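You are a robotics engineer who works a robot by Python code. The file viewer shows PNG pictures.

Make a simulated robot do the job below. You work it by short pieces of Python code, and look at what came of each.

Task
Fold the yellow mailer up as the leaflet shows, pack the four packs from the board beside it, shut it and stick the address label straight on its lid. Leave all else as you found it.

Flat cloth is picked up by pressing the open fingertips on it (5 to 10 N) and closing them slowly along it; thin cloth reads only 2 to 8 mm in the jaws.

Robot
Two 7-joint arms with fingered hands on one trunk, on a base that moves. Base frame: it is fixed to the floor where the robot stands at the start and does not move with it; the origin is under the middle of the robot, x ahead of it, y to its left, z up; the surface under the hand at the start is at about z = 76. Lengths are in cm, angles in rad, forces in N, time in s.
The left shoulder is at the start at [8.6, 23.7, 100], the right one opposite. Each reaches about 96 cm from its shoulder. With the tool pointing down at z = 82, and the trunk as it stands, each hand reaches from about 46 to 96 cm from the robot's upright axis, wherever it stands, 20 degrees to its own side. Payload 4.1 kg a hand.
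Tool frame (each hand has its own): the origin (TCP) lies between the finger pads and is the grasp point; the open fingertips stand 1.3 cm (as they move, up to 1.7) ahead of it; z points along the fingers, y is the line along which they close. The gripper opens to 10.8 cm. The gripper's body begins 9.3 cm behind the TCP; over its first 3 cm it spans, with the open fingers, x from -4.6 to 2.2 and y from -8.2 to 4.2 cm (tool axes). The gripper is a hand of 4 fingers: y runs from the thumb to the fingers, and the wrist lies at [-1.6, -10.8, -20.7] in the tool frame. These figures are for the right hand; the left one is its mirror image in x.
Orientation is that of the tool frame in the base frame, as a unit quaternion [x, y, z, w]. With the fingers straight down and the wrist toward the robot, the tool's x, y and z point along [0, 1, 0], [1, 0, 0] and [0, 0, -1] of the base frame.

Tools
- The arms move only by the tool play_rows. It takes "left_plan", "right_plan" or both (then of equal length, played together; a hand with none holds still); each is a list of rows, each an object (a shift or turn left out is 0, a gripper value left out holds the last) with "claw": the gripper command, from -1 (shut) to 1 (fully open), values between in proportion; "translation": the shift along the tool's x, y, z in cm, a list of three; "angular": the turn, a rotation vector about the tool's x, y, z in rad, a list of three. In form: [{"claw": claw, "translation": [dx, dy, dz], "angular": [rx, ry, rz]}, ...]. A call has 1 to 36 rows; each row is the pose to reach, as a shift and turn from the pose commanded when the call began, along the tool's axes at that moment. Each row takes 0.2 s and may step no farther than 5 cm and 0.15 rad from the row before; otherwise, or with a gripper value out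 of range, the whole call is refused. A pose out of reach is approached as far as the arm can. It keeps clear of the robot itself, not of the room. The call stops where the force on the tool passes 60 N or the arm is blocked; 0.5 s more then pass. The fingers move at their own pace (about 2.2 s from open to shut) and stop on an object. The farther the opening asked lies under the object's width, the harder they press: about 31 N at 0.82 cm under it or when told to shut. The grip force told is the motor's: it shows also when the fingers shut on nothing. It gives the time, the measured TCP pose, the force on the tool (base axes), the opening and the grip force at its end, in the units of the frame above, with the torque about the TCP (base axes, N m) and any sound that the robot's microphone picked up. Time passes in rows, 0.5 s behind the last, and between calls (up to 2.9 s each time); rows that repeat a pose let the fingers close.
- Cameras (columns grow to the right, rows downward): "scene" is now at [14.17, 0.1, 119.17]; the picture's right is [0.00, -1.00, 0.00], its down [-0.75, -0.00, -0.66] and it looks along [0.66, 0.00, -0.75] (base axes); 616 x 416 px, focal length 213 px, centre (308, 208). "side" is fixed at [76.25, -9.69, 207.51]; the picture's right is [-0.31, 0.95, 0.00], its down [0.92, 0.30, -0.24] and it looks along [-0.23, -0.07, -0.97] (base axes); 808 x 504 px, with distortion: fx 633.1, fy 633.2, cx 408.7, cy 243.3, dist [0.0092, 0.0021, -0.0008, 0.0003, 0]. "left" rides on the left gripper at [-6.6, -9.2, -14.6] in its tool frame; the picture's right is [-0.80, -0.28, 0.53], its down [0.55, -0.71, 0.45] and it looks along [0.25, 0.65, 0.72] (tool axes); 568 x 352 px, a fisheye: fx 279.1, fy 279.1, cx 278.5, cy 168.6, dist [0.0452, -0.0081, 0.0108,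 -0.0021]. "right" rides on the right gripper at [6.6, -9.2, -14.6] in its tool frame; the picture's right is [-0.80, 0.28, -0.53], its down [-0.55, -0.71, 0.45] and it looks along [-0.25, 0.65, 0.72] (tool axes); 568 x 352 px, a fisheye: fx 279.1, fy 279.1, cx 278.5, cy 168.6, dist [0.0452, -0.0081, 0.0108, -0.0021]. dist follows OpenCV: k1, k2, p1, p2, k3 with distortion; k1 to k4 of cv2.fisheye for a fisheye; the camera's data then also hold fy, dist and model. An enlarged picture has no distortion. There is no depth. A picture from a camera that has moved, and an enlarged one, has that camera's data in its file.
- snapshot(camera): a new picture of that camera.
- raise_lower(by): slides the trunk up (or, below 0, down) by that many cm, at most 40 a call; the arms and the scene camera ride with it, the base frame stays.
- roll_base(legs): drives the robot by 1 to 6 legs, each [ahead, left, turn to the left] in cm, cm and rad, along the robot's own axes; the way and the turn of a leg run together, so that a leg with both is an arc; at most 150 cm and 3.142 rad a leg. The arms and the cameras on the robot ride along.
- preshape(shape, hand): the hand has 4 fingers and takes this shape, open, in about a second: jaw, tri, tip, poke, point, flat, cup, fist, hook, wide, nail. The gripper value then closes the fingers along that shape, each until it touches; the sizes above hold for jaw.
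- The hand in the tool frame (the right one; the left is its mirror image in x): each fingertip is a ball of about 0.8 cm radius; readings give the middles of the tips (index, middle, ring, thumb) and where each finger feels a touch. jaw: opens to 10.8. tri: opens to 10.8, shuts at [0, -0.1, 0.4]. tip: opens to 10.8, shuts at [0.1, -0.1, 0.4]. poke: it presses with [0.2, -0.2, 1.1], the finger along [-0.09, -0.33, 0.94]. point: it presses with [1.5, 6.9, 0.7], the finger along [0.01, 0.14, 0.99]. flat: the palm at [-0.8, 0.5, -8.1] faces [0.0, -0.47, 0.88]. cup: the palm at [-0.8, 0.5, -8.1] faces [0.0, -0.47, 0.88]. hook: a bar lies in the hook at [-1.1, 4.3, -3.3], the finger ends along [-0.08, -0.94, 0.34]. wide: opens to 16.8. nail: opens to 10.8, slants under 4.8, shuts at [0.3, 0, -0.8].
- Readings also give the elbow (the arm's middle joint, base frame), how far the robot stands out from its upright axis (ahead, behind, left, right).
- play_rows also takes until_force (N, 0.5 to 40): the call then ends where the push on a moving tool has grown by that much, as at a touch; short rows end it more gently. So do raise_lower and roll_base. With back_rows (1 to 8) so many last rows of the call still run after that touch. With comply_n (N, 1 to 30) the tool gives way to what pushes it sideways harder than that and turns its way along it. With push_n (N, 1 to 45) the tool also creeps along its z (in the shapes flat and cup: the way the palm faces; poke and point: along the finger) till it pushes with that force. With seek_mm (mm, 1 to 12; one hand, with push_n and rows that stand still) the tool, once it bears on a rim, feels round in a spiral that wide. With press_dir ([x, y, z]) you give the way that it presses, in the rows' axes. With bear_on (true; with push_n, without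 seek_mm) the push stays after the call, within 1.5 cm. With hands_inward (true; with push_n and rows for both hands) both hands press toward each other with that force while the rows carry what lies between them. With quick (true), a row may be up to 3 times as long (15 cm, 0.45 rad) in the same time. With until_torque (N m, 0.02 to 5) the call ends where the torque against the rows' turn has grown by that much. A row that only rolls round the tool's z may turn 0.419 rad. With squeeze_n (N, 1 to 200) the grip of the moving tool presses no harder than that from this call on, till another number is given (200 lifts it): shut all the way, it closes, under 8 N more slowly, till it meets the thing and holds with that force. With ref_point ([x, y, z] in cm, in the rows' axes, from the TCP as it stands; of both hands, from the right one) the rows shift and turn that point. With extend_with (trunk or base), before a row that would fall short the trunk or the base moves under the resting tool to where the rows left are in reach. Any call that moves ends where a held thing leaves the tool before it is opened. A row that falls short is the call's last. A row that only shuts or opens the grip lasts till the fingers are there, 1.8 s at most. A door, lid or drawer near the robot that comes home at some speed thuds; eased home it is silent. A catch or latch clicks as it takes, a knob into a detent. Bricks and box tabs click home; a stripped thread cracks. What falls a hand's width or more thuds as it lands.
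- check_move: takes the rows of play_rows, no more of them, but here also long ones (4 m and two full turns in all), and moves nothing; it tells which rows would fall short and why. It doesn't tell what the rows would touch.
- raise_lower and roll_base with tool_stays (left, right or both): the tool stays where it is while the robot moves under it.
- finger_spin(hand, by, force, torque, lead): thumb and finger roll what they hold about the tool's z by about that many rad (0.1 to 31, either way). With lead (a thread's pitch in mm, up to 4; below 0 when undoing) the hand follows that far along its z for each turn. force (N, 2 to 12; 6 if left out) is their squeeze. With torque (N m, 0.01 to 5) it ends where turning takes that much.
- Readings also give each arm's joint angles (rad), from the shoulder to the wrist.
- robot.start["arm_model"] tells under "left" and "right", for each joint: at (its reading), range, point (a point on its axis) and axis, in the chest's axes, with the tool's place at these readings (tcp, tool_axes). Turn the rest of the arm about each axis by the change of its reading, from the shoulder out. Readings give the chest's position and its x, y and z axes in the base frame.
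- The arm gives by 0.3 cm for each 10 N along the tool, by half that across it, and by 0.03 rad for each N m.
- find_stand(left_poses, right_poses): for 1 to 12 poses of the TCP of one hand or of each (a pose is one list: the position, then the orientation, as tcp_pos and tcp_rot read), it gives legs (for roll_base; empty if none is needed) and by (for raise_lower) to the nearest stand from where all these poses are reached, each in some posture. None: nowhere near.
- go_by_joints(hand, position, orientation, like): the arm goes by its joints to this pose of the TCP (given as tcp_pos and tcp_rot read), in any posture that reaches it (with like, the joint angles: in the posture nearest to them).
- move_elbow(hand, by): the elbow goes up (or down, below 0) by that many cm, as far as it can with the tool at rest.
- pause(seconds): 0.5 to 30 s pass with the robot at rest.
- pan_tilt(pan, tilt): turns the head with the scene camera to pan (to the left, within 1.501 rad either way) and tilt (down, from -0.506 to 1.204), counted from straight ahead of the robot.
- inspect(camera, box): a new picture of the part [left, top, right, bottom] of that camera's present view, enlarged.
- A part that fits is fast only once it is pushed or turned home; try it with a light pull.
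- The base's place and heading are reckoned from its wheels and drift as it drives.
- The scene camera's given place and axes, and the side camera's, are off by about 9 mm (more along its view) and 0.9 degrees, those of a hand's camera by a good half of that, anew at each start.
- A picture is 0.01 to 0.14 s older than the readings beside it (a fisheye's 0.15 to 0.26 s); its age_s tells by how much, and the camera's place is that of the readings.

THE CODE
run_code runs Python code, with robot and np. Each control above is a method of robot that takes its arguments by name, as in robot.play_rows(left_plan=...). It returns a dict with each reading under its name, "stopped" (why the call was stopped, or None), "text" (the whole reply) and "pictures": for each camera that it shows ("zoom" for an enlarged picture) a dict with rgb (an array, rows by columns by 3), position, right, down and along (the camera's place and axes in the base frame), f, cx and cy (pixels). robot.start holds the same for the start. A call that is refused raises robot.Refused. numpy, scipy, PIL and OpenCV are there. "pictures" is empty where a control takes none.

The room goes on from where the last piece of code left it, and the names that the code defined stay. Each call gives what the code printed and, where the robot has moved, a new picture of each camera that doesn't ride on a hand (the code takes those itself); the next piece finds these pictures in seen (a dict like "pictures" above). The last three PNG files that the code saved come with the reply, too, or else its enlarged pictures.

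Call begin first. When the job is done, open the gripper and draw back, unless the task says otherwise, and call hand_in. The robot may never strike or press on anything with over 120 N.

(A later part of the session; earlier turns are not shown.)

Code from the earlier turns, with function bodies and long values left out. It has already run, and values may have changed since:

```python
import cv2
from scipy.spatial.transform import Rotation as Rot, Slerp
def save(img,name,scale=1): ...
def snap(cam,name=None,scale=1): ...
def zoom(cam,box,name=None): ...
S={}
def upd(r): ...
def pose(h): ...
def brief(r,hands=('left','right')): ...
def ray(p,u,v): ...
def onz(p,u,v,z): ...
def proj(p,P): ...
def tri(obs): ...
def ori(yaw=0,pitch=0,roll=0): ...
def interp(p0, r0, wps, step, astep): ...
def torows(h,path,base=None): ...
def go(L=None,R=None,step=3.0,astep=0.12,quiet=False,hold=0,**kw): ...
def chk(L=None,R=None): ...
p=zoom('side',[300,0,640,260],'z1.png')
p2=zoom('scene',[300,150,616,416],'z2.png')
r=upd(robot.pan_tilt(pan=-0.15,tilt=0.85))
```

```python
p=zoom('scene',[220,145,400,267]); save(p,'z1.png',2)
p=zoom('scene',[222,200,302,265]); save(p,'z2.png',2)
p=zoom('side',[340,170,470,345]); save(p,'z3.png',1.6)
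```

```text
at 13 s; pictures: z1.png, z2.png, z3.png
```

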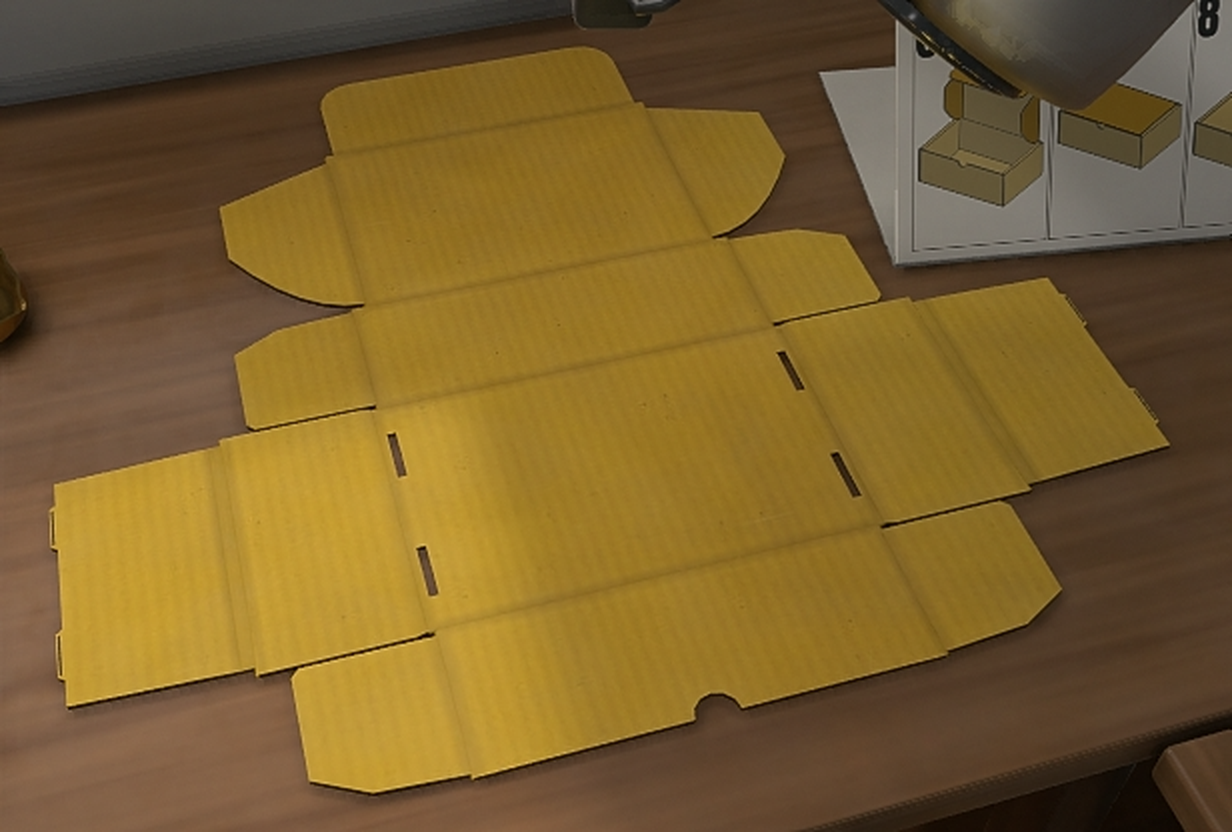

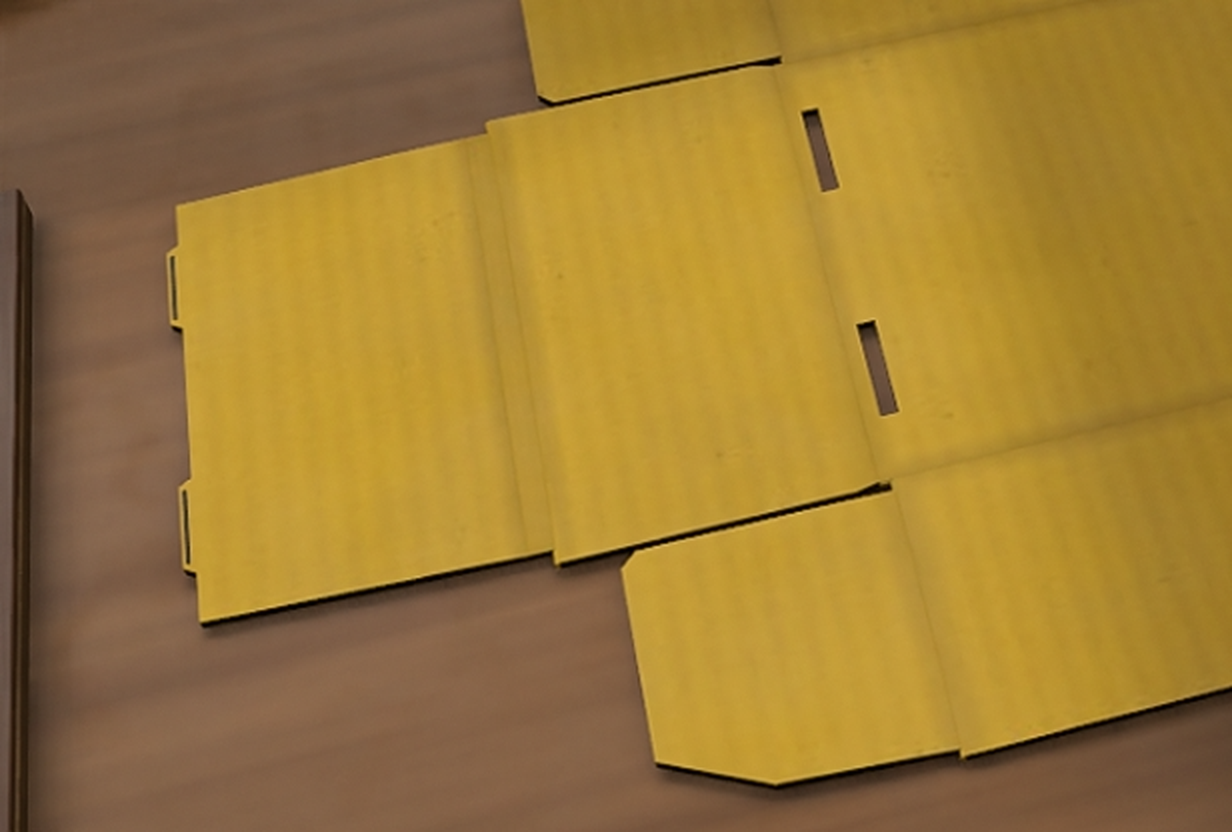

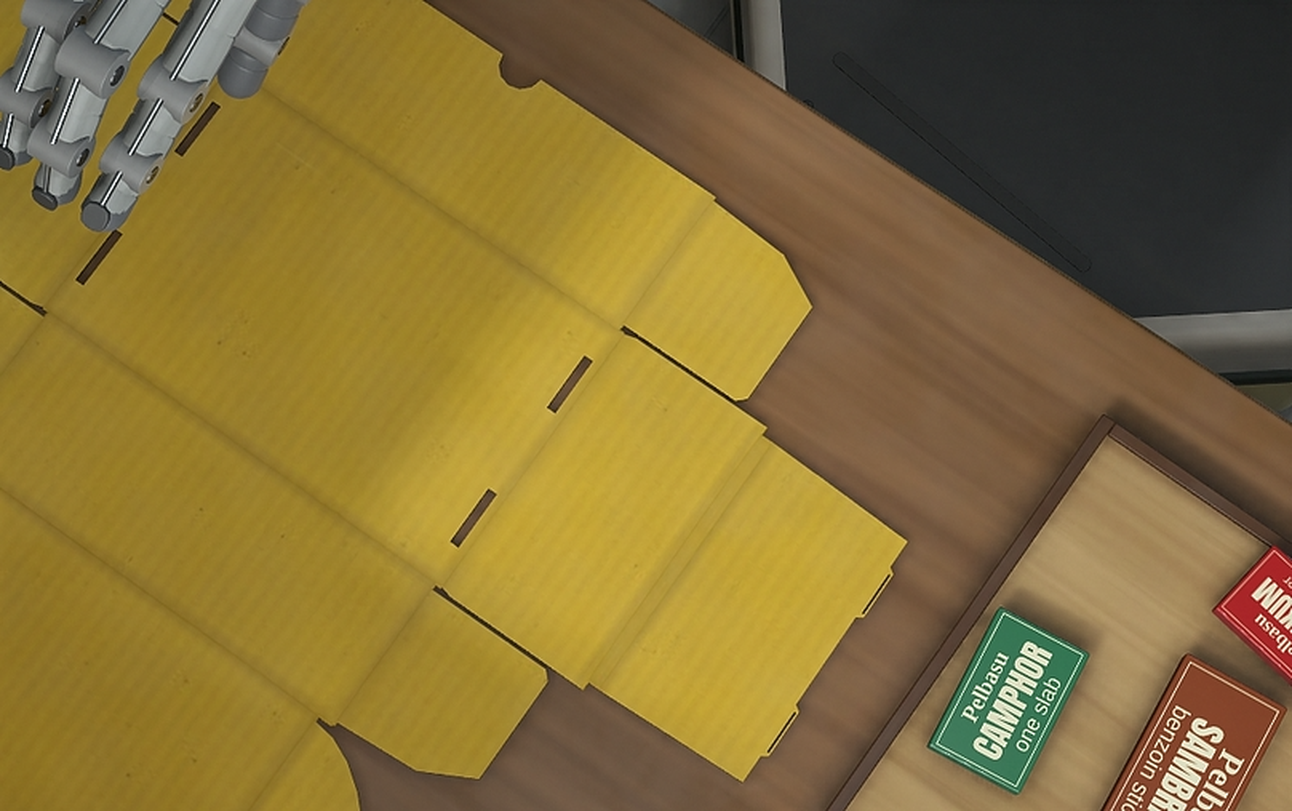

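```python
from scipy.optimize import least_squares
AM=robot.start['arm_model']
def chest():
    return np.array(S['chest position'],float), np.array(S['chest axes'],float).T
def fk(h,q,ch=None):
    m=AM[h]; Rm=np.eye(3); t=np.zeros(3); pts=[]
    for i in range(7):
        a=np.array(m['axis'][i]); a=a/np.linalg.norm(a); p=np.array(m['point'][i])
        pts.append(Rm@p+t)
        Ri=Rot.from_rotvec(a*(q[i]-m['at'][i])).as_matrix()
        t=t+Rm@(p-Ri@p); Rm=Rm@Ri
    cp,cR=ch or chest()
    P=cp+cR@(Rm@np.array(m['tcp'])+t); Rr=cR@Rm@np.array(m['tool_axes']).T
    return P,Rr,[cp+cR@x for x in pts]
for h in('left','right'):
    P,Rr,pts=fk(h,S[h+'_joint angles']); print(P,pose(h)[0],np.degrees((Rot.from_matrix(Rr).inv()*pose(h)[1]).magnitude()),pts[3],S[h+'_elbow'])
def ik(h,P,R,q0=None,ch=None,w=0.05):
    q0=np.array(S[h+'_joint angles'] if q0 is None else q0,float)
    rg=np.array(AM[h]['range']); lo=rg[:,0]+0.04; hi=rg[:,1]-0.04
    q0=np.clip(q0,lo+1e-3,hi-1e-3)
    def f(q):
        p,r,_=fk(h,q,ch)
        return np.r_[p-P,20*(Rot.from_matrix(r).inv()*R).as_rotvec(),w*(q-q0)]
    s=least_squares(f,q0,bounds=(lo,hi),max_nfev=60)
    return s.x,float(np.linalg.norm(s.fun[:6])),fk(h,s.x,ch)[2][3]
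print(chest())
CAL=[]
def grab(cam,boxes):
    for b in boxes:
        p=zoom(cam,b); p['cam']=cam
        if cam in('left','right'): p['tool']=pose(cam)
        CAL.append(p)
    return p
chk(L=([62,-5,100],ori(-45,0)),R=([40,-50,108],ori(-10,10)))
r=go(L=([62,-5,100],ori(-45,0)),R=([42,-48,108],ori(-10,10)))
print(S['left_elbow'],S['right_elbow'],S['left_joint angles'],S['right_joint angles'])
snap('left','l.png',1.5);snap('right','r.png',1.5);
```

```text
[ 68.09   8.72 107.18] [ 68.58   8.56 106.94] 0.20345586660913054 [ 49.4   38.4  105.02] [49.28, 38.3, 105.02]
[ 52.55 -33.56 112.18] [ 52.91 -33.68 112.02] 0.1318375575695729 [ 17.75 -56.63 100.79] [17.79, -56.76, 100.79]
(array([  0.37,  -0.09, 110.99]), array([[ 0.92,  0.4 ,  0.  ],
       [-0.4 ,  0.92, -0.  ],
       [-0.  , -0.  ,  1.  ]]))
every row is in reach
left fingertips at the last pose, as now bent (base frame): [[65.5, -10.0, 99.7], [66.9, -8.7, 99.7], [68.2, -7.4, 100.1], [58.0, -0.2, 99.9]]
right fingertips at the last pose, as now bent (base frame): [[46.2, -50.2, 108.6], [45.9, -52.1, 108.7], [45.5, -53.9, 109.1], [34.0, -49.7, 106.7]]
t=15.6 stopped=None
 left pos [ 62.04  -5.02 100.14] F [-0.6 -0.2 -0.8] T [-0.02  0.   -0.01] w 10.76 g 0.1
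 right pos [ 42.16 -48.15 108.08] F [ 0.  -0.2  0.2] T [0.   0.03 0.01] w 10.76 g 0.2
  | left joints allow a turn about the tool's z of: [3.84, -2.094]
  | right joints allow a turn about the tool's z of: [5.76, -0.175]
[51.6, 32.82, 103.25] [5.51, -62.94, 106.93] [0.916, 0.991, -0.499, 2.286, 1.101, -1.641, 0.836] [0.871, 1.162, -0.126, 1.984, -1.923, 1.595, -2.641]
at 16 s; pictures: scene, side, l.png, r.png
```

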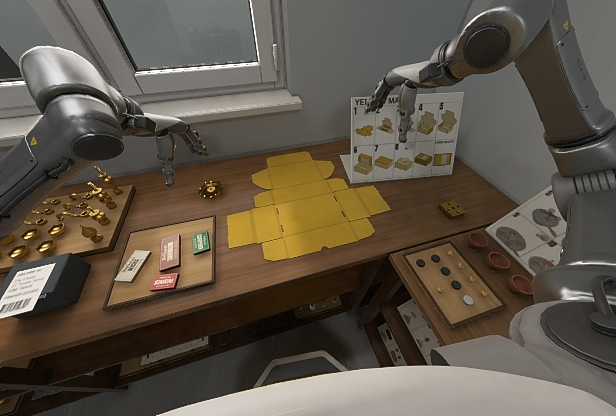

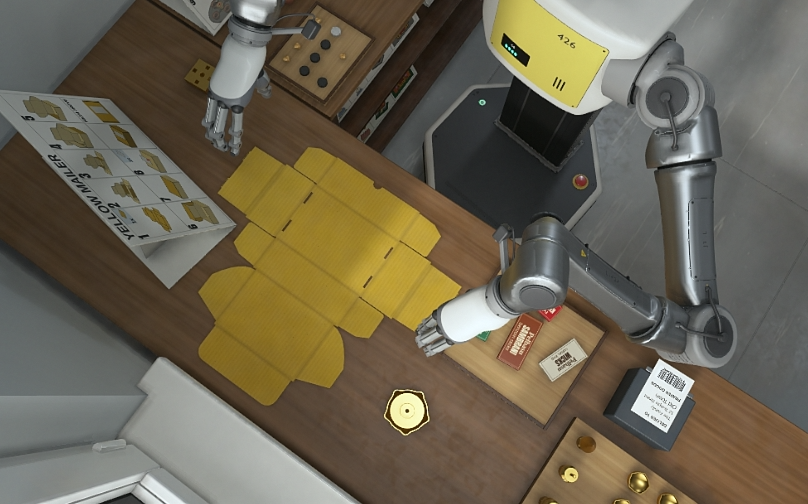

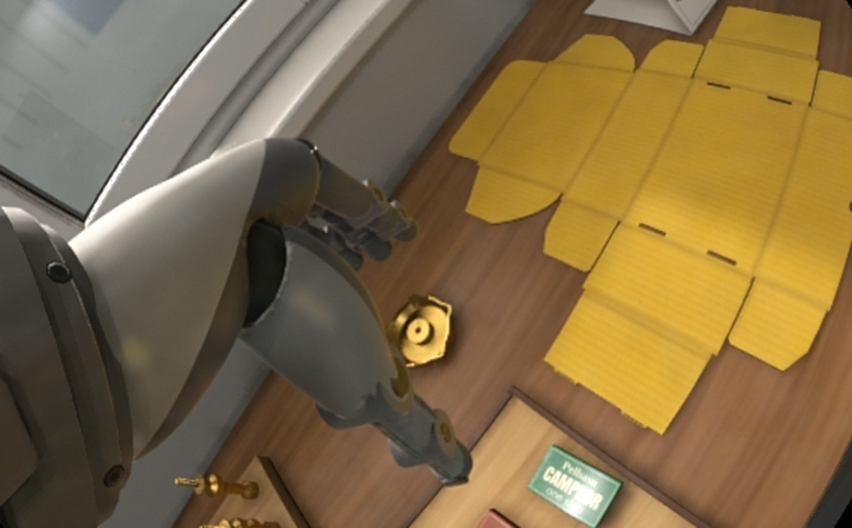

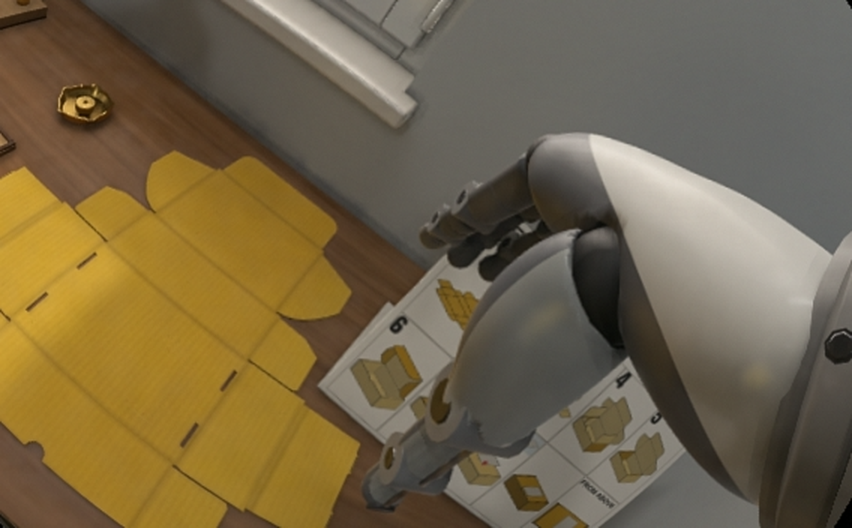

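```python
BF={'o':np.array([49.0,-34.5]),'yaw':-16.5}
def B(x,y,z=0,bf=None):
    bf=bf or BF; a=np.radians(bf['yaw']); c,s=np.cos(a),np.sin(a)
    return np.array([bf['o'][0]+c*x-s*y,bf['o'][1]+s*x+c*y,ZT+z])
def toB(P,bf=None):
    bf=bf or BF; a=np.radians(bf['yaw']); c,s=np.cos(a),np.sin(a); P=np.array(P,float); d=P[...,:2]-bf['o']
    return np.stack([c*d[...,0]+s*d[...,1],-s*d[...,0]+c*d[...,1],P[...,2]-ZT],-1)
ZT=76.0
def ortho(p,xr=(-18,38),yr=(-31,31),res=15,z=0.2,bf=None):
    bf=bf or BF
    xs=xr[1]-np.arange(int((xr[1]-xr[0])*res))/res; ys=yr[1]-np.arange(int((yr[1]-yr[0])*res))/res
    Y,X=np.meshgrid(ys,xs); a=np.radians(bf['yaw']); c,s=np.cos(a),np.sin(a)
    P=np.stack([bf['o'][0]+c*X-s*Y,bf['o'][1]+s*X+c*Y,np.full_like(X,ZT+z)],-1).reshape(-1,3)
    uv=proj(p,P).reshape(X.shape+(2,)).astype(np.float32)
    return cv2.remap(p['rgb'],uv[...,0],uv[...,1],cv2.INTER_LINEAR)
def boxfor(cam,pts,m=8):
    p=snap(cam); uv=proj(p,pts); H,W=p['rgb'].shape[:2]
    return [max(0,uv[:,0].min()-m),max(0,uv[:,1].min()-m),min(W,uv[:,0].max()+m),min(H,uv[:,1].max()+m)]
def grabblank(cam):
    pts=[B(x,y) for x,y in[(-15,-16),(-15,16),(-7,28),(7,28),(-7,-28),(7,-28),(27,16),(27,-16),(34,9),(34,-9)]]
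    return grab(cam,[boxfor(cam,pts)])
CAL=[]
for c in('side','scene','left','right'): grabblank(c)
save(np.hstack([ortho(CAL[0]),ortho(CAL[1])]),'o1.png')
save(np.hstack([ortho(CAL[2]),ortho(CAL[3])]),'o2.png')
print({k:v for k,v in CAL[2].items() if k!='rgb'})
```

```text
{'position': array([ 50.7 ,  -3.31, 114.83]), 'right': array([-0.76, -0.36, -0.53]), 'down': array([-0.11,  0.89, -0.44]), 'along': array([ 0.64, -0.28, -0.72]), 'f': 195.2, 'cx': 149.3, 'cy': 418.3, 'age_s': 0.18, 'cam': 'left', 'tool': (array([ 62.04,  -5.02, 100.14]), Rotation.from_matrix(array([[ 0.71,  0.71, -0.  ],
                            [ 0.71, -0.71,  0.  ],
                            [ 0.  , -0.  , -1.  ]])))}
at 16 s; pictures: o1.png, o2.png
```

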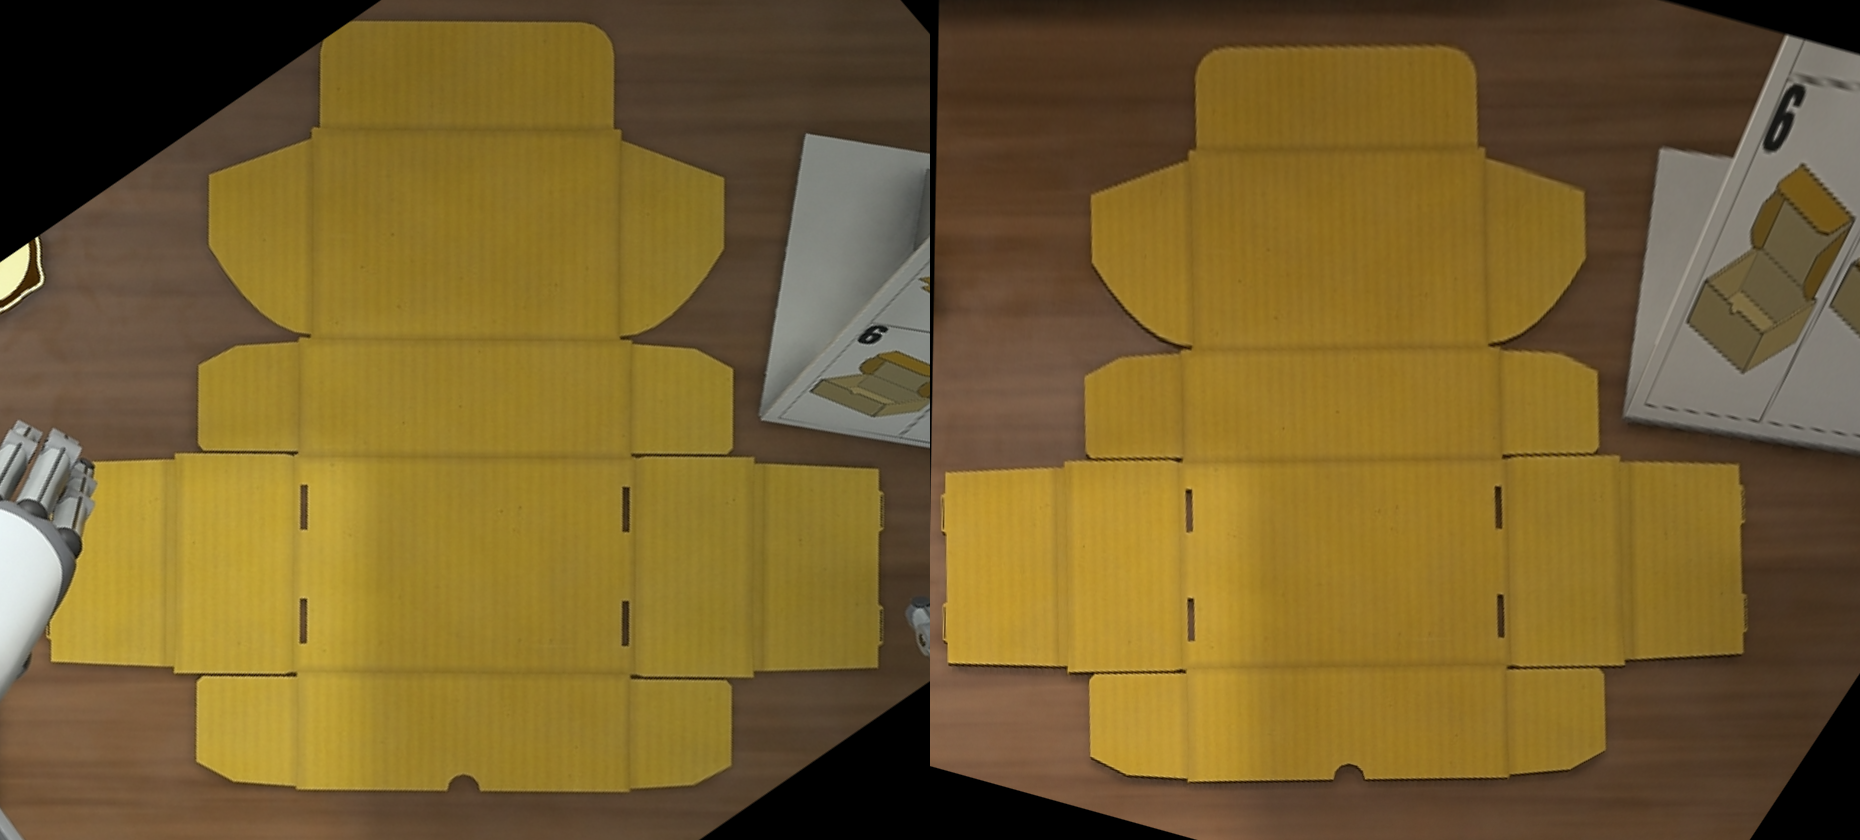

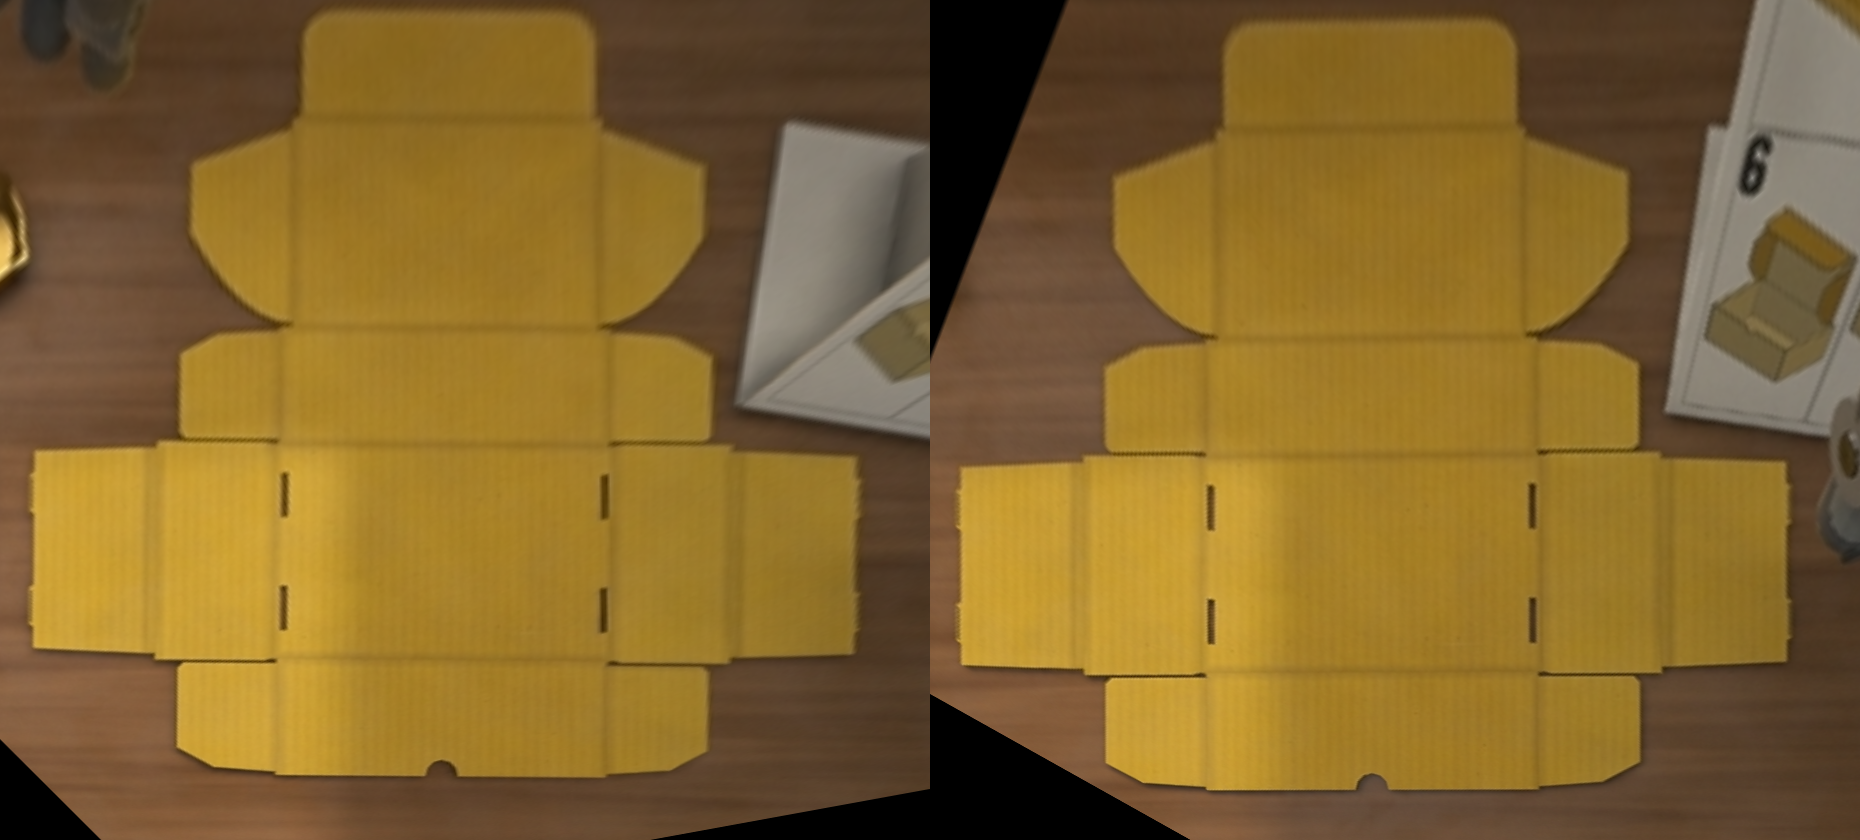

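```python
def bo(yaw=0,pitch=0,roll=0): return ori(yaw+BF['yaw'],pitch,roll)
def grab2(cam):
    for pts in ([B(x,y) for x,y in[(-15,-18),(-15,18),(15,18),(15,-18)]],):
        grab(cam,[boxfor(cam,pts)])
    p=snap(cam); p['cam']=cam; p['tool']=pose(cam); CAL.append(p)
grab2('left');grab2('right')
seqs=[((B(-3,16,20),bo(0,0)),(B(-8,-18,30),bo(15,-10))),
      ((B(6,16,18),bo(-60,0)),(B(-6,-16,22),bo(30,15))),
      ((B(0,14,14),bo(-25,25)),(B(-3,-14,16),bo(15,25))),
      ((B(3,15,30),bo(-20,-15,0)),(B(-4,-14,32),bo(35,0))),]
for l,r_ in seqs:
    c=chk(L=l,R=r_)
    if 'every row is in reach' not in c['text']: continue
    go(L=l,R=r_); print(S['left_elbow'],S['right_elbow'])
    grab2('left');grab2('right')
print(len(CAL))
save(np.vstack([np.hstack([cv2.resize(ortho(CAL[i+j],res=6),None,fx=1,fy=1) for j in range(4)]) for i in range(4,len(CAL),4)]),'o1.png')
```

```text
every row is in reach
left fingertips at the last pose, as now bent (base frame): [[56.0, -20.9, 95.6], [56.7, -19.1, 95.6], [57.2, -17.4, 96.0], [44.8, -15.9, 95.8]]
right fingertips at the last pose, as now bent (base frame): [[42.0, -48.6, 104.5], [42.1, -50.5, 104.4], [42.1, -52.3, 104.8], [30.0, -49.8, 106.8]]
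t=17.4 stopped=None
 left pos [ 50.68 -18.31  95.86] F [ 1.1 -0.2  0.3] T [-0.04  0.    0.03] w 10.76 g 0.1
 right pos [ 36.13 -49.26 106.08] F [-0.2  0.2  0.3] T [-0.01  0.02  0.01] w 10.76 g 0.2
  | left joints allow a turn about the tool's z of: [4.712, -1.047]
  | right joints allow a turn about the tool's z of: [6.109, -0.175]
[56.11, 16.3, 111.25] [3.35, -63.45, 111.15]
right hand would fall short: row 1 (row 1: joint 7 at its end (1 is at the shoulder); short by 3.1 cm and 0.175 rad; another posture of the arm reaches the last pose; with extend_with the robot looks for a place from which the rows are in reach)
left fingertips at the last pose, as now bent (base frame): [[59.6, -27.0, 93.7], [61.4, -26.7, 93.7], [63.2, -26.3, 94.1], [58.3, -14.8, 93.9]]
right fingertips at the last pose, as now bent (base frame): [[44.2, -46.0, 99.0], [44.8, -47.8, 99.0], [45.1, -49.6, 99.4], [33.1, -50.2, 96.1]]
every row is in reach
left fingertips at the last pose, as now bent (base frame): [[56.4, -25.5, 92.3], [57.7, -24.2, 92.3], [58.8, -22.7, 92.7], [49.1, -16.9, 87.3]]
right fingertips at the last pose, as now bent (base frame): [[47.8, -46.5, 94.0], [47.8, -48.4, 94.0], [47.6, -50.2, 94.4], [36.6, -47.7, 89.1]]
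t=19.0 stopped=None
 left pos [ 52.76 -21.12  90.13] F [-0.1 -0.1 -0.4] T [ 0.    0.   -0.01] w 10.76 g 0.0
 right pos [ 41.99 -47.04  91.75] F [ 0.1  0.2 -0.6] T [0.01 0.01 0.04] w 10.76 g 0.0
  | left joints allow a turn about the tool's z of: [3.84, -0.698]
  | right joints allow a turn about the tool's z of: [1.222, -0.175]
[54.96, 23.08, 105.27] [-6.44, -60.36, 97.45]
right hand would fall short: row 1 (row 1: joint 7 at its end (1 is at the shoulder); short by 6.2 cm and 0.209 rad; another posture of the arm reaches the last pose; with extend_with the robot looks for a place from which the rows are in reach)
left fingertips at the last pose, as now bent (base frame): [[60.2, -25.0, 104.0], [61.4, -23.5, 104.0], [62.6, -22.1, 104.4], [51.7, -16.7, 107.3]]
right fingertips at the last pose, as now bent (base frame): [[46.8, -44.2, 107.6], [47.5, -45.9, 107.6], [48.1, -47.6, 108.0], [35.7, -49.6, 107.9]]
16
at 19 s; pictures: scene, side, o1.png
```

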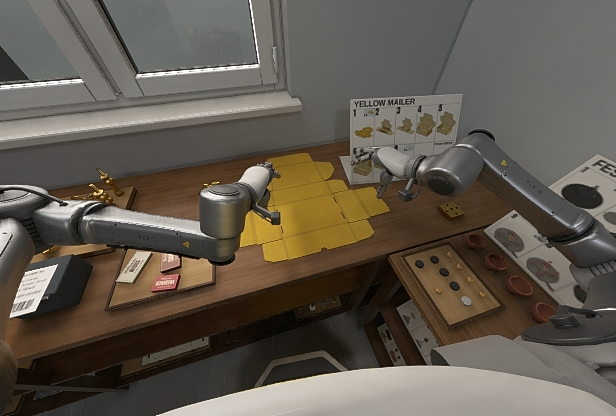

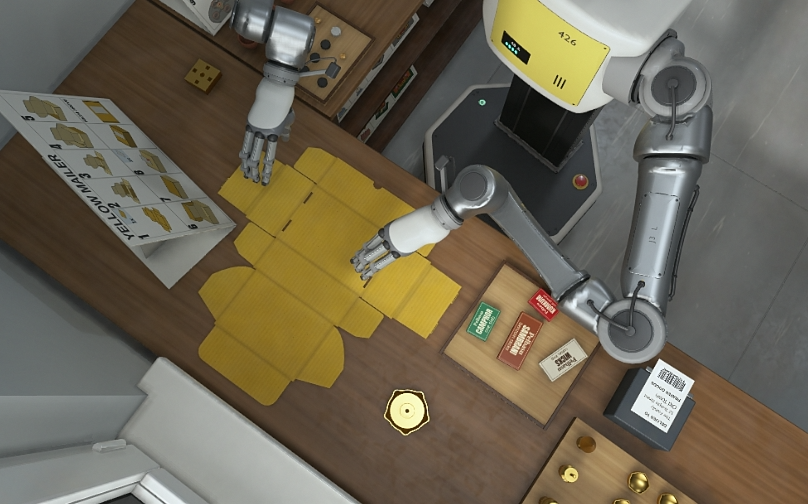

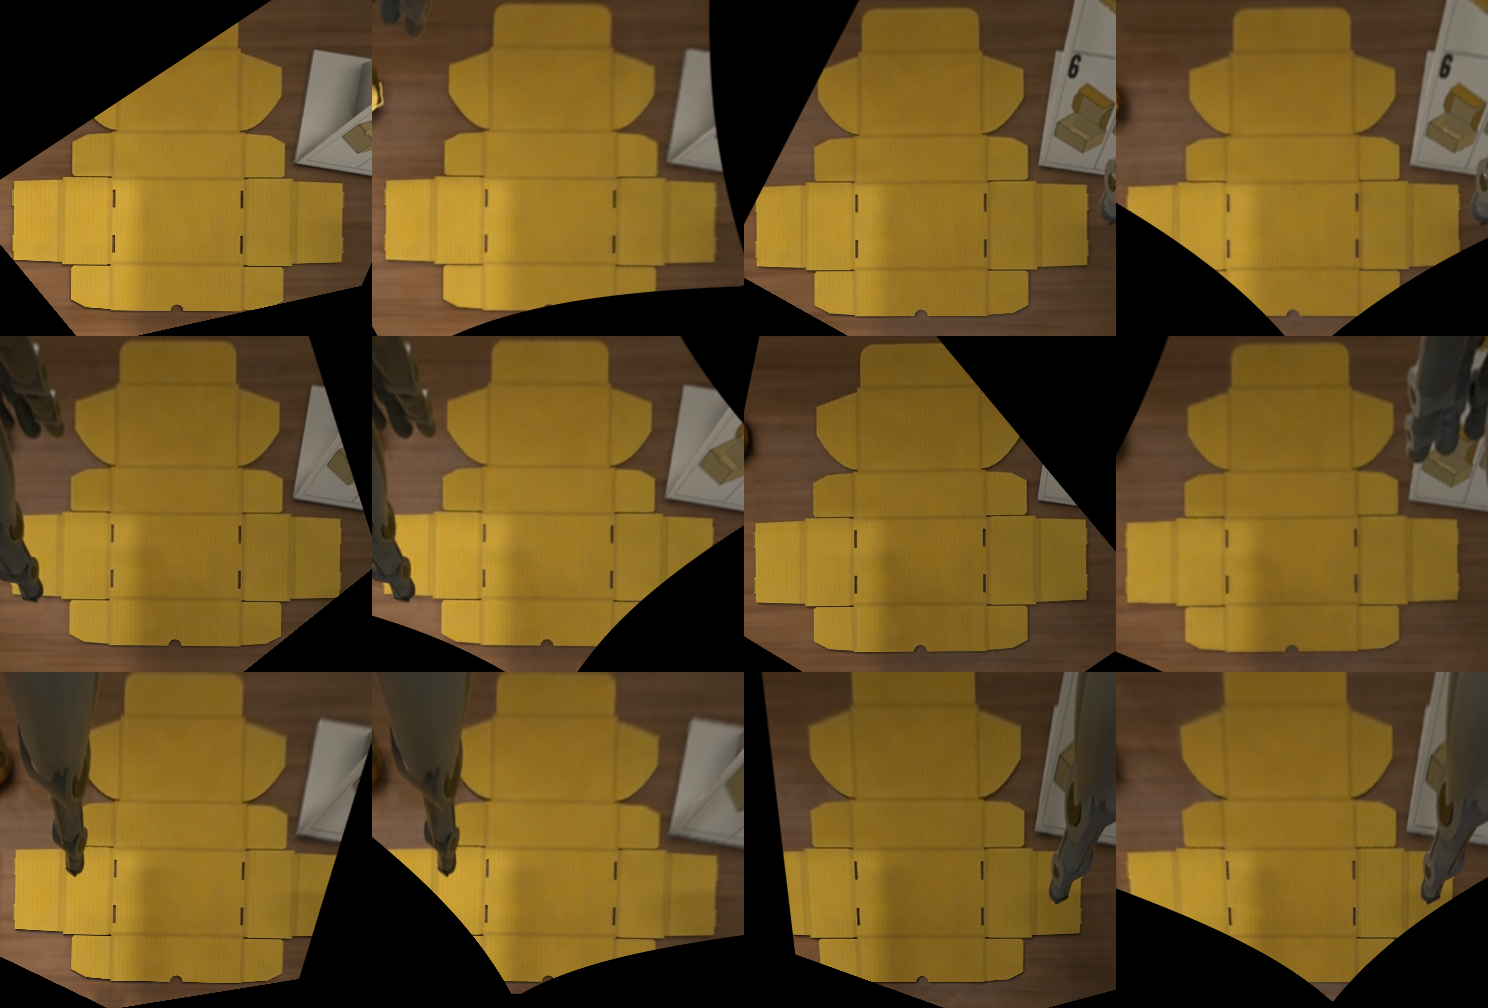

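```python
def yel(im):
    f=im.astype(np.float32)+4
    return np.clip(((f[...,1]-f[...,2])/(f[...,1]+f[...,2])-0.25)/0.25,0,1)
ref=ortho(CAL[3]); refy=yel(ref)
FE={'sLb':(281,508),'sLf':(281,621),'sRb':(602,506),'sRf':(602,620),'notch':(442,778),'inLb':(31,467),'inLf':(32,665),'inRb':(856,462),'inRf':(857,661),
'eLf':(176,763),'eRf':(710,761),'eLb':(175,366),'eRb':(709,363),'wL':(184,178),'wR':(698,172),'lidL':(289,135),'lidR':(593,133),'tkL':(301,30),'tkR':(579,25),'sideLf':(156,674),'sideRf':(731,672),'sideLb':(155,457),'sideRb':(730,453)}
def o2B(u,v,res=15): return B(38-v/res,31-u/res,0.2)
OBS=[]
for i,p in enumerate(CAL):
    o=ortho(p); oy=yel(o); valid=(o.sum(2)>10)
    n=0
    for k,(u,v) in FE.items():
        hw=26 if k.startswith('s') and len(k)==3 else 20
        if v-hw<0: continue
        T=refy[v-hw:v+hw+1,u-hw:u+hw+1]; m=34
        x0,y0=max(0,u-hw-m),max(0,v-hw-m)
        W=oy[y0:v+hw+m+1,x0:u+hw+m+1]
        c=cv2.matchTemplate(W,T,cv2.TM_CCOEFF_NORMED); _,mx,_,(a,b)=cv2.minMaxLoc(c)
        if mx<(0.7 if hw==26 else 0.93) or a in(0,c.shape[1]-1) or b in(0,c.shape[0]-1): continue
        if not valid[y0+b:y0+b+2*hw+1,x0+a:x0+a+2*hw+1].all(): continue
        da=0.5*(c[b,a-1]-c[b,a+1])/(c[b,a-1]-2*c[b,a]+c[b,a+1]); db=0.5*(c[b-1,a]-c[b+1,a])/(c[b-1,a]-2*c[b,a]+c[b+1,a])
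        P=o2B(x0+a+hw+da,y0+b+hw+db); d=P-p['position']; Rc=np.array([p['right'],p['down'],p['along']])
        OBS.append((i,k,Rc@d/np.linalg.norm(d))); n+=1
    print(i,p['cam'],n,end='; ')
keys=list(FE); cams=['left','right','scene','side']
def unpack(x): return {c:x[6*j:6*j+6] for j,c in enumerate(cams)}, x[24:].reshape(-1,3)
def fixcam(p,e):
    Rc=np.array([p['right'],p['down'],p['along']]).T
    return np.array(p['position'])+Rc@e[:3], Rc@Rot.from_rotvec(e[3:]).as_matrix()
def resid(x):
    E,P=unpack(x); out=[]
    C=[fixcam(p,E[p['cam']]) for p in CAL]
    for i,k,d in OBS:
        o,Rc=C[i]; w=Rc@d; v=P[keys.index(k)]-o
        out.append((v-w*(v@w))/0.06)
    pr=[np.r_[E[c][:3]/(0.4 if c in('left','right') else 1.0),E[c][3:]/(0.007 if c in('left','right') else 0.015)] for c in cams]
    return np.concatenate(out+pr+[(P[:,2]-76.3)/3])
x0=np.r_[np.zeros(24),np.concatenate([o2B(*FE[k]) for k in keys])]
s=least_squares(resid,x0,loss='soft_l1')
E,PF=unpack(s.x); print(); print({c:(E[c][:3],np.degrees(E[c][3:])) for c in cams})
rr=s.fun[:3*len(OBS)].reshape(-1,3)*0.06; print('rms',np.median(np.linalg.norm(rr,axis=1)),np.percentile(np.linalg.norm(rr,axis=1),90))
for k,P in zip(keys,PF): print(k,toB(P))
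```

```text
0 side 12; 1 scene 9; 2 left 20; 3 right 22; 4 left 13; 5 left 17; 6 right 20; 7 right 17; 8 left 17; 9 left 14; 10 right 18; 11 right 23; 12 left 14; 13 left 9; 14 right 12; 15 right 8; 
{'left': (array([-0.24, -0.04, -0.93]), array([-0.08, -0.56,  0.69])), 'right': (array([-0.32,  0.46,  0.1 ]), array([0.67, 0.32, 1.42])), 'scene': (array([ 0.38,  1.4 , -0.84]), array([1.88, 0.35, 1.49])), 'side': (array([0.2 , 1.23, 0.11]), array([-0.11,  0.46,  0.38]))}
rms 0.11695399250293785 0.6124181345764229
sLb [ 4.76 12.61  0.92]
sLf [-2.7  12.71  0.76]
sRb [ 4.47 -8.57  0.72]
sRf [-3.05 -8.42  0.7 ]
notch [-13.34   2.23   0.29]
inLb [ 7.8  29.28  1.08]
inLf [-5.97 27.92  2.3 ]
inRb [  7.   -25.19   0.65]
inRf [ -6.11 -24.93   1.3 ]
eLf [-12.07  19.86   0.74]
eRf [-12.9  -15.75  -0.39]
eLb [14.31 19.6   1.07]
eRb [ 13.71 -15.6    0.91]
wL [26.62 18.83  1.28]
wR [ 26.22 -15.11   1.03]
lidL [29.38 11.77  1.23]
lidR [28.99 -8.25  1.05]
tkL [39.5  12.31 -1.36]
tkR [37.93 -7.29 -0.34]
sideLf [-6.11 21.13  0.76]
sideRf [ -8.16 -17.84   0.67]
sideLb [ 8.37 21.11  0.89]
sideRb [  7.76 -16.93   0.74]
at 19 s; pictures: none, as the robot has not moved
```

```python
E0={c:np.zeros(6) for c in cams}
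def corr(p,E_=None):
    if p.get('fixed'): return p
    E_=E_ or E; o,Rc=fixcam(p,E_[p['cam']]); q=dict(p); q['position']=o; q['right'],q['down'],q['along']=Rc.T; q['fixed']=True
    return q
def match(E_,zp):
    global OBS
    ref=ortho(corr(CAL[11],E_),z=zp); refy=yel(ref)
    # feature places in the new reference
    old=yel(ortho(CAL[3]))
    Hm=np.eye(3,dtype=np.float32)
    def align(a,b,mask):
        Hm=np.eye(3,dtype=np.float32)
        for sg in (12,5,2):
            _,Hm=cv2.findTransformECC(cv2.GaussianBlur(a,(0,0),sg),cv2.GaussianBlur(b,(0,0),sg),Hm,cv2.MOTION_HOMOGRAPHY,(3,60,1e-6),mask,1)
        return Hm
    OBS=[]
    for i,p in enumerate(CAL):
        q=corr(p,E_); o=ortho(q,z=zp); oy=yel(o)
        f=o.astype(float); grey=(f[...,0]-f[...,2])<0.22*f[...,0]
        valid=(o.sum(2)>10)&~cv2.morphologyEx((grey|(f[...,0]<70)).astype(np.uint8),cv2.MORPH_OPEN,np.ones((9,9))).astype(bool)
        valid=cv2.erode(valid.astype(np.uint8),np.ones((15,15)))
        try: Hm=align(old,oy,valid)
        except Exception as e: print('fail',i); continue
        n=0
        for k,(u,v) in FE.items():
            hw=26 if k.startswith('s') and len(k)==3 else 16
            if v-hw<0: continue
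            w=Hm@np.array([u,v,1]); uu,vv=int(round(w[0]/w[2])),int(round(w[1]/w[2])); m=6
            x0,y0=uu-hw-m,vv-hw-m
            if x0<0 or y0<0 or uu+hw+m+1>oy.shape[1] or vv+hw+m+1>oy.shape[0]: continue
            if valid[y0+m:vv+hw+1,x0+m:uu+hw+1].mean()<0.98: continue
            c=cv2.matchTemplate(oy[y0:vv+hw+m+1,x0:uu+hw+m+1],old[v-hw:v+hw+1,u-hw:u+hw+1],cv2.TM_CCOEFF_NORMED); _,mx,_,(a,b)=cv2.minMaxLoc(c)
            if mx<(0.6 if hw==26 else 0.9) or a in(0,c.shape[1]-1) or b in(0,c.shape[0]-1): continue
            da=0.5*(c[b,a-1]-c[b,a+1])/(c[b,a-1]-2*c[b,a]+c[b,a+1]); db=0.5*(c[b-1,a]-c[b+1,a])/(c[b-1,a]-2*c[b,a]+c[b+1,a])
            P=B(38-(y0+b+hw+db)/15,31-(x0+a+hw+da)/15,zp); d=P-q['position']; Rc=np.array([q['right'],q['down'],q['along']])
            OBS.append((i,k,Rc@d/np.linalg.norm(d))); n+=1
        print(i,p['cam'],n,end='; ')
match(E,0.8)
s=least_squares(resid,x0,loss='soft_l1')
E,PF=unpack(s.x); print(); print({c:(E[c][:3],np.degrees(E[c][3:])) for c in cams})
rr=s.fun[:3*len(OBS)].reshape(-1,3)*0.06; nr=np.linalg.norm(rr,axis=1); print('rms',np.median(nr),np.percentile(nr,90))
print([round(float(np.median([n for n,o in zip(nr,OBS) if o[0]==i])),2) for i in range(len(CAL))])
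for k,P in zip(keys,PF): print(k,toB(P))
```

```text
0 side 11; 1 scene 15; 2 left 20; 3 right 19; 4 left 13; 5 left 17; 6 right 16; 7 right 15; 8 left 15; 9 left 15; 10 right 14; 11 right 17; 12 left 12; 13 left 6; 14 right 10; 15 right 10; 
{'left': (array([-0.07,  0.02, -0.98]), array([ 0.3 , -0.83,  0.88])), 'right': (array([-0.69,  0.47, -0.09]), array([0.71, 0.84, 1.55])), 'scene': (array([ 0.34,  1.  , -1.82]), array([1.65, 0.6 , 1.8 ])), 'side': (array([ 0.37, -0.38,  0.47]), array([-0.85,  0.34,  0.58]))}
rms 0.0868554816115405 0.2681274767371014
[0.03, 0.02, 0.06, 0.06, 0.04, 0.09, 0.04, 0.1, 0.09, 0.1, 0.09, 0.09, 0.22, 0.27, 0.41, 0.54]
sLb [ 4.83 12.57  1.02]
sLf [-2.59 12.77  0.71]
sRb [ 4.43 -8.52  0.89]
sRf [-3.04 -8.38  0.74]
notch [-13.27   2.34   0.32]
inLb [ 7.92 29.19  1.15]
inLf [-5.24 29.3   0.88]
inRb [-15.75 -57.08   0.3 ]
inRf [ -6.02 -24.98   0.56]
eLf [-11.96  19.85   0.69]
eRf [-12.36 -15.32   0.43]
eLb [14.41 19.52  1.21]
eRb [ 13.72 -15.63   0.99]
wL [26.52 18.63  1.7 ]
wR [ 26.07 -15.1    1.4 ]
lidL [29.26 11.6   1.61]
lidR [28.8  -8.29  1.44]
tkL [101.3    3.04   0.3 ]
tkR [35.65 -7.41  1.62]
sideLf [-5.95 21.15  0.72]
sideRf [ -6.58 -16.81   0.49]
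sideLb [ 8.46 20.98  1.07]
sideRb [  7.72 -16.92   0.86]
at 19 s; pictures: none, as the robot has not moved
```

```python
def pause(t=0.8): return upd(robot.pause(seconds=t))
r=pause(1); brief(r)
grab2('left');grab2('right')
for a,b in((13,17),(15,19)):
    print(CAL[a]['position'],CAL[b]['position'],CAL[a]['along'],CAL[b]['along'])
    g=lambda p: cv2.cvtColor(p['rgb'],cv2.COLOR_RGB2GRAY).astype(np.float32)
    fl=cv2.calcOpticalFlowFarneback(g(CAL[a]),g(CAL[b]),None,0.5,3,25,5,7,1.5,0)
    uv=proj(CAL[a],[B(4.6,12.6),B(-2.7,12.7),B(4.5,-8.5),B(-3,-8.4)]).astype(int)
    print([fl[min(351,v),min(567,u)] for u,v in uv])
print(repr(CAL[17]['along']),CAL[17]['along'].tolist(),CAL[17]['position'].tolist())
```

```text
t=20.0 stopped=None
 left pos [ 52.77 -21.12  90.15] F [ 0.  -0.2 -0.9] T [0.01 0.02 0.  ] w 10.76 g 0.0
 right pos [ 41.97 -47.06  91.77] F [-0.7  1.2 -0.6] T [-0.02  0.   -0.03] w 10.76 g 0.0
  | left_mean force: [-0.19, -0.14, 0.39]
  | right_mean force: [-0.26, 0.1, 0.1]
[ 37.43 -16.42  99.62] [ 37.42 -16.5   99.6 ] [ 0.83 -0.41 -0.38] [ 0.83 -0.41 -0.38]
[array([-1.61,  0.5 ], dtype=float32), array([-1.07,  0.12], dtype=float32), array([-1.91,  0.57], dtype=float32), array([-2.1, -0. ], dtype=float32)]
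[ 27.63 -40.17 101.21] [ 27.77 -40.16 101.16] [ 0.88 -0.28 -0.38] [ 0.88 -0.28 -0.38]
[array([-4.71,  1.42], dtype=float32), array([-6.56, -0.25], dtype=float32), array([-0.2 ,  5.13], dtype=float32), array([-0.83,  6.12], dtype=float32)]
array([ 0.83, -0.41, -0.38]) [0.8281, -0.4083, -0.3841] [37.42, -16.5, 99.6]
at 20 s; pictures: scene, side, 072_zoom.png, 075_zoom.png
```

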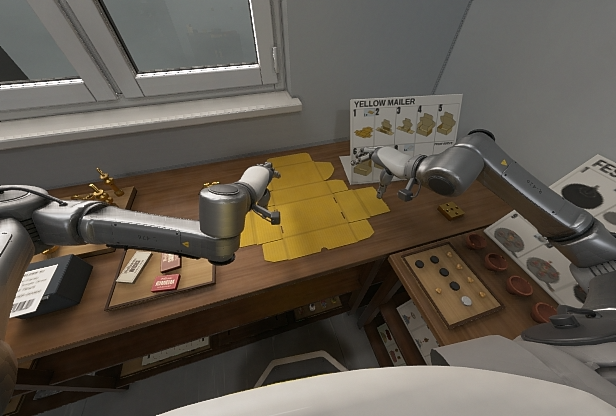

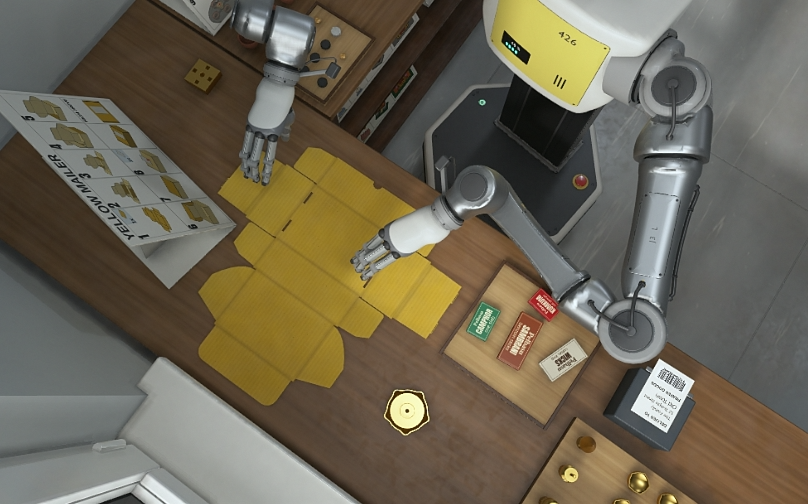

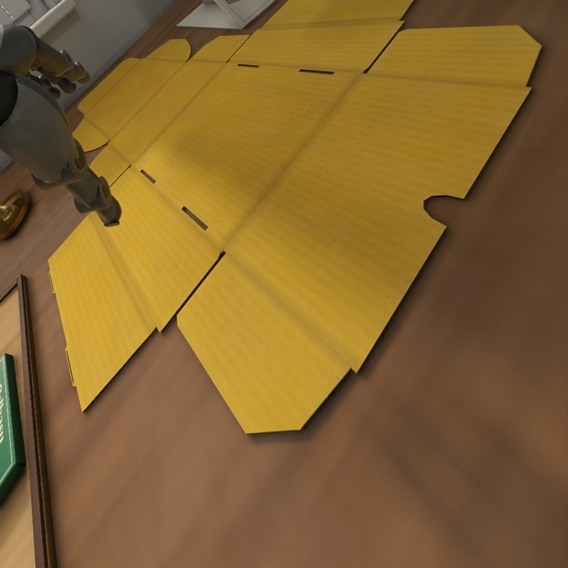

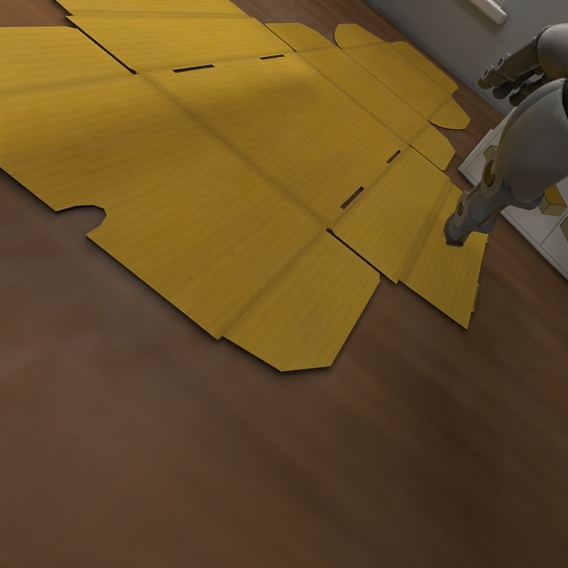

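```python
CAL=[CAL[0],CAL[1]]+CAL[16:]
go(L=(B(0,35,28),bo(-30,0)),R=(B(-2,-8,32),bo(0,10)))
q=np.array(S['right_joint angles']); print(q,S['left_joint angles'])
qf=q.copy(); qf[4]+=np.pi; qf[5]*=-1; qf[6]+=np.pi
P,Rr,_=fk('right',qf); print(qf,P,pose('right')[0],np.degrees((Rot.from_matrix(Rr).inv()*pose('right')[1]).magnitude()))
for yaw in (-30,0,30,60,90):
    for nm,q0 in(('now',q),('flip',qf)):
        print(yaw,nm,ik('right',B(0,-10,5),bo(yaw,15),q0))
```

```text
t=22.4 stopped=None
 left pos [ 58.86  -0.82 103.86] F [ 0.   0.  -0.3] T [ 0.    0.   -0.03] w 10.76 g 0.0
 right pos [ 45.05 -41.7  107.99] F [-0.8  0.1 -0.7] T [ 0.01  0.   -0.01] w 10.76 g 0.0
  | left joints allow a turn about the tool's z of: [3.84, -2.793]
  | right joints allow a turn about the tool's z of: [5.585, -0.524]
[ 1.06  1.04 -0.32  2.07 -2.08  1.73 -2.35] [1.56, 1.531, -1.328, 2.435, 1.3, -1.028, 1.009]
[ 1.06  1.04 -0.32  2.07  1.06 -1.73  0.79] [ 48.16 -52.13 114.8 ] [ 45.05 -41.7  107.99] 0.2578103988793475
-30 now (array([ 0.8 ,  0.91, -0.84,  2.12, -2.82,  1.72, -1.7 ]), 0.00039804421698479234, array([ 11.37, -58.49,  97.89]))
-30 flip (array([ 0.55,  0.71, -0.88,  2.17, -0.03, -1.78,  1.43]), 0.00029598014526609076, array([  8.43, -52.74,  87.19]))
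0 now (array([ 0.52,  0.99, -0.52,  2.1 , -2.62,  1.19, -2.31]), 0.00018005880974758805, array([  2.53, -59.12,  94.48]))
0 flip (array([ 0.36,  0.79, -0.64,  2.23,  0.18, -1.3 ,  0.92]), 0.000289688510418105, array([  1.36, -53.63,  86.25]))
30 now (array([ 0.75,  1.25, -0.94,  1.86, -1.94,  0.51, -2.96]), 0.0012472326304434965, array([  1.6 , -62.84, 105.06]))
30 flip (array([ 0.33,  0.88, -0.47,  2.18,  0.77, -0.98,  0.28]), 0.00022714370260681967, array([ -1.09, -55.94,  88.86]))
60 now (array([ 1.73,  1.13, -2.21,  1.71, -2.82, -0.39, -1.9 ]), 0.0007419764827043727, array([ 14.77, -58.54, 124.28]))
60 flip (array([ 0.42,  0.79, -0.26,  1.96,  1.42, -1.21, -0.51]), 0.0007277291429080715, array([  2.91, -55.07,  88.25]))
90 now (array([ 1.77,  0.9 , -2.38,  1.37, -2.82, -0.97, -2.13]), 0.0007238595055602075, array([ 22.37, -53.98, 123.91]))
90 flip (array([ 0.6 ,  0.7 , -0.23,  1.65,  1.72, -1.61, -1.02]), 0.0005619915549255354, array([ 10.3 , -54.23,  89.88]))
at 22 s; pictures: scene, side
```

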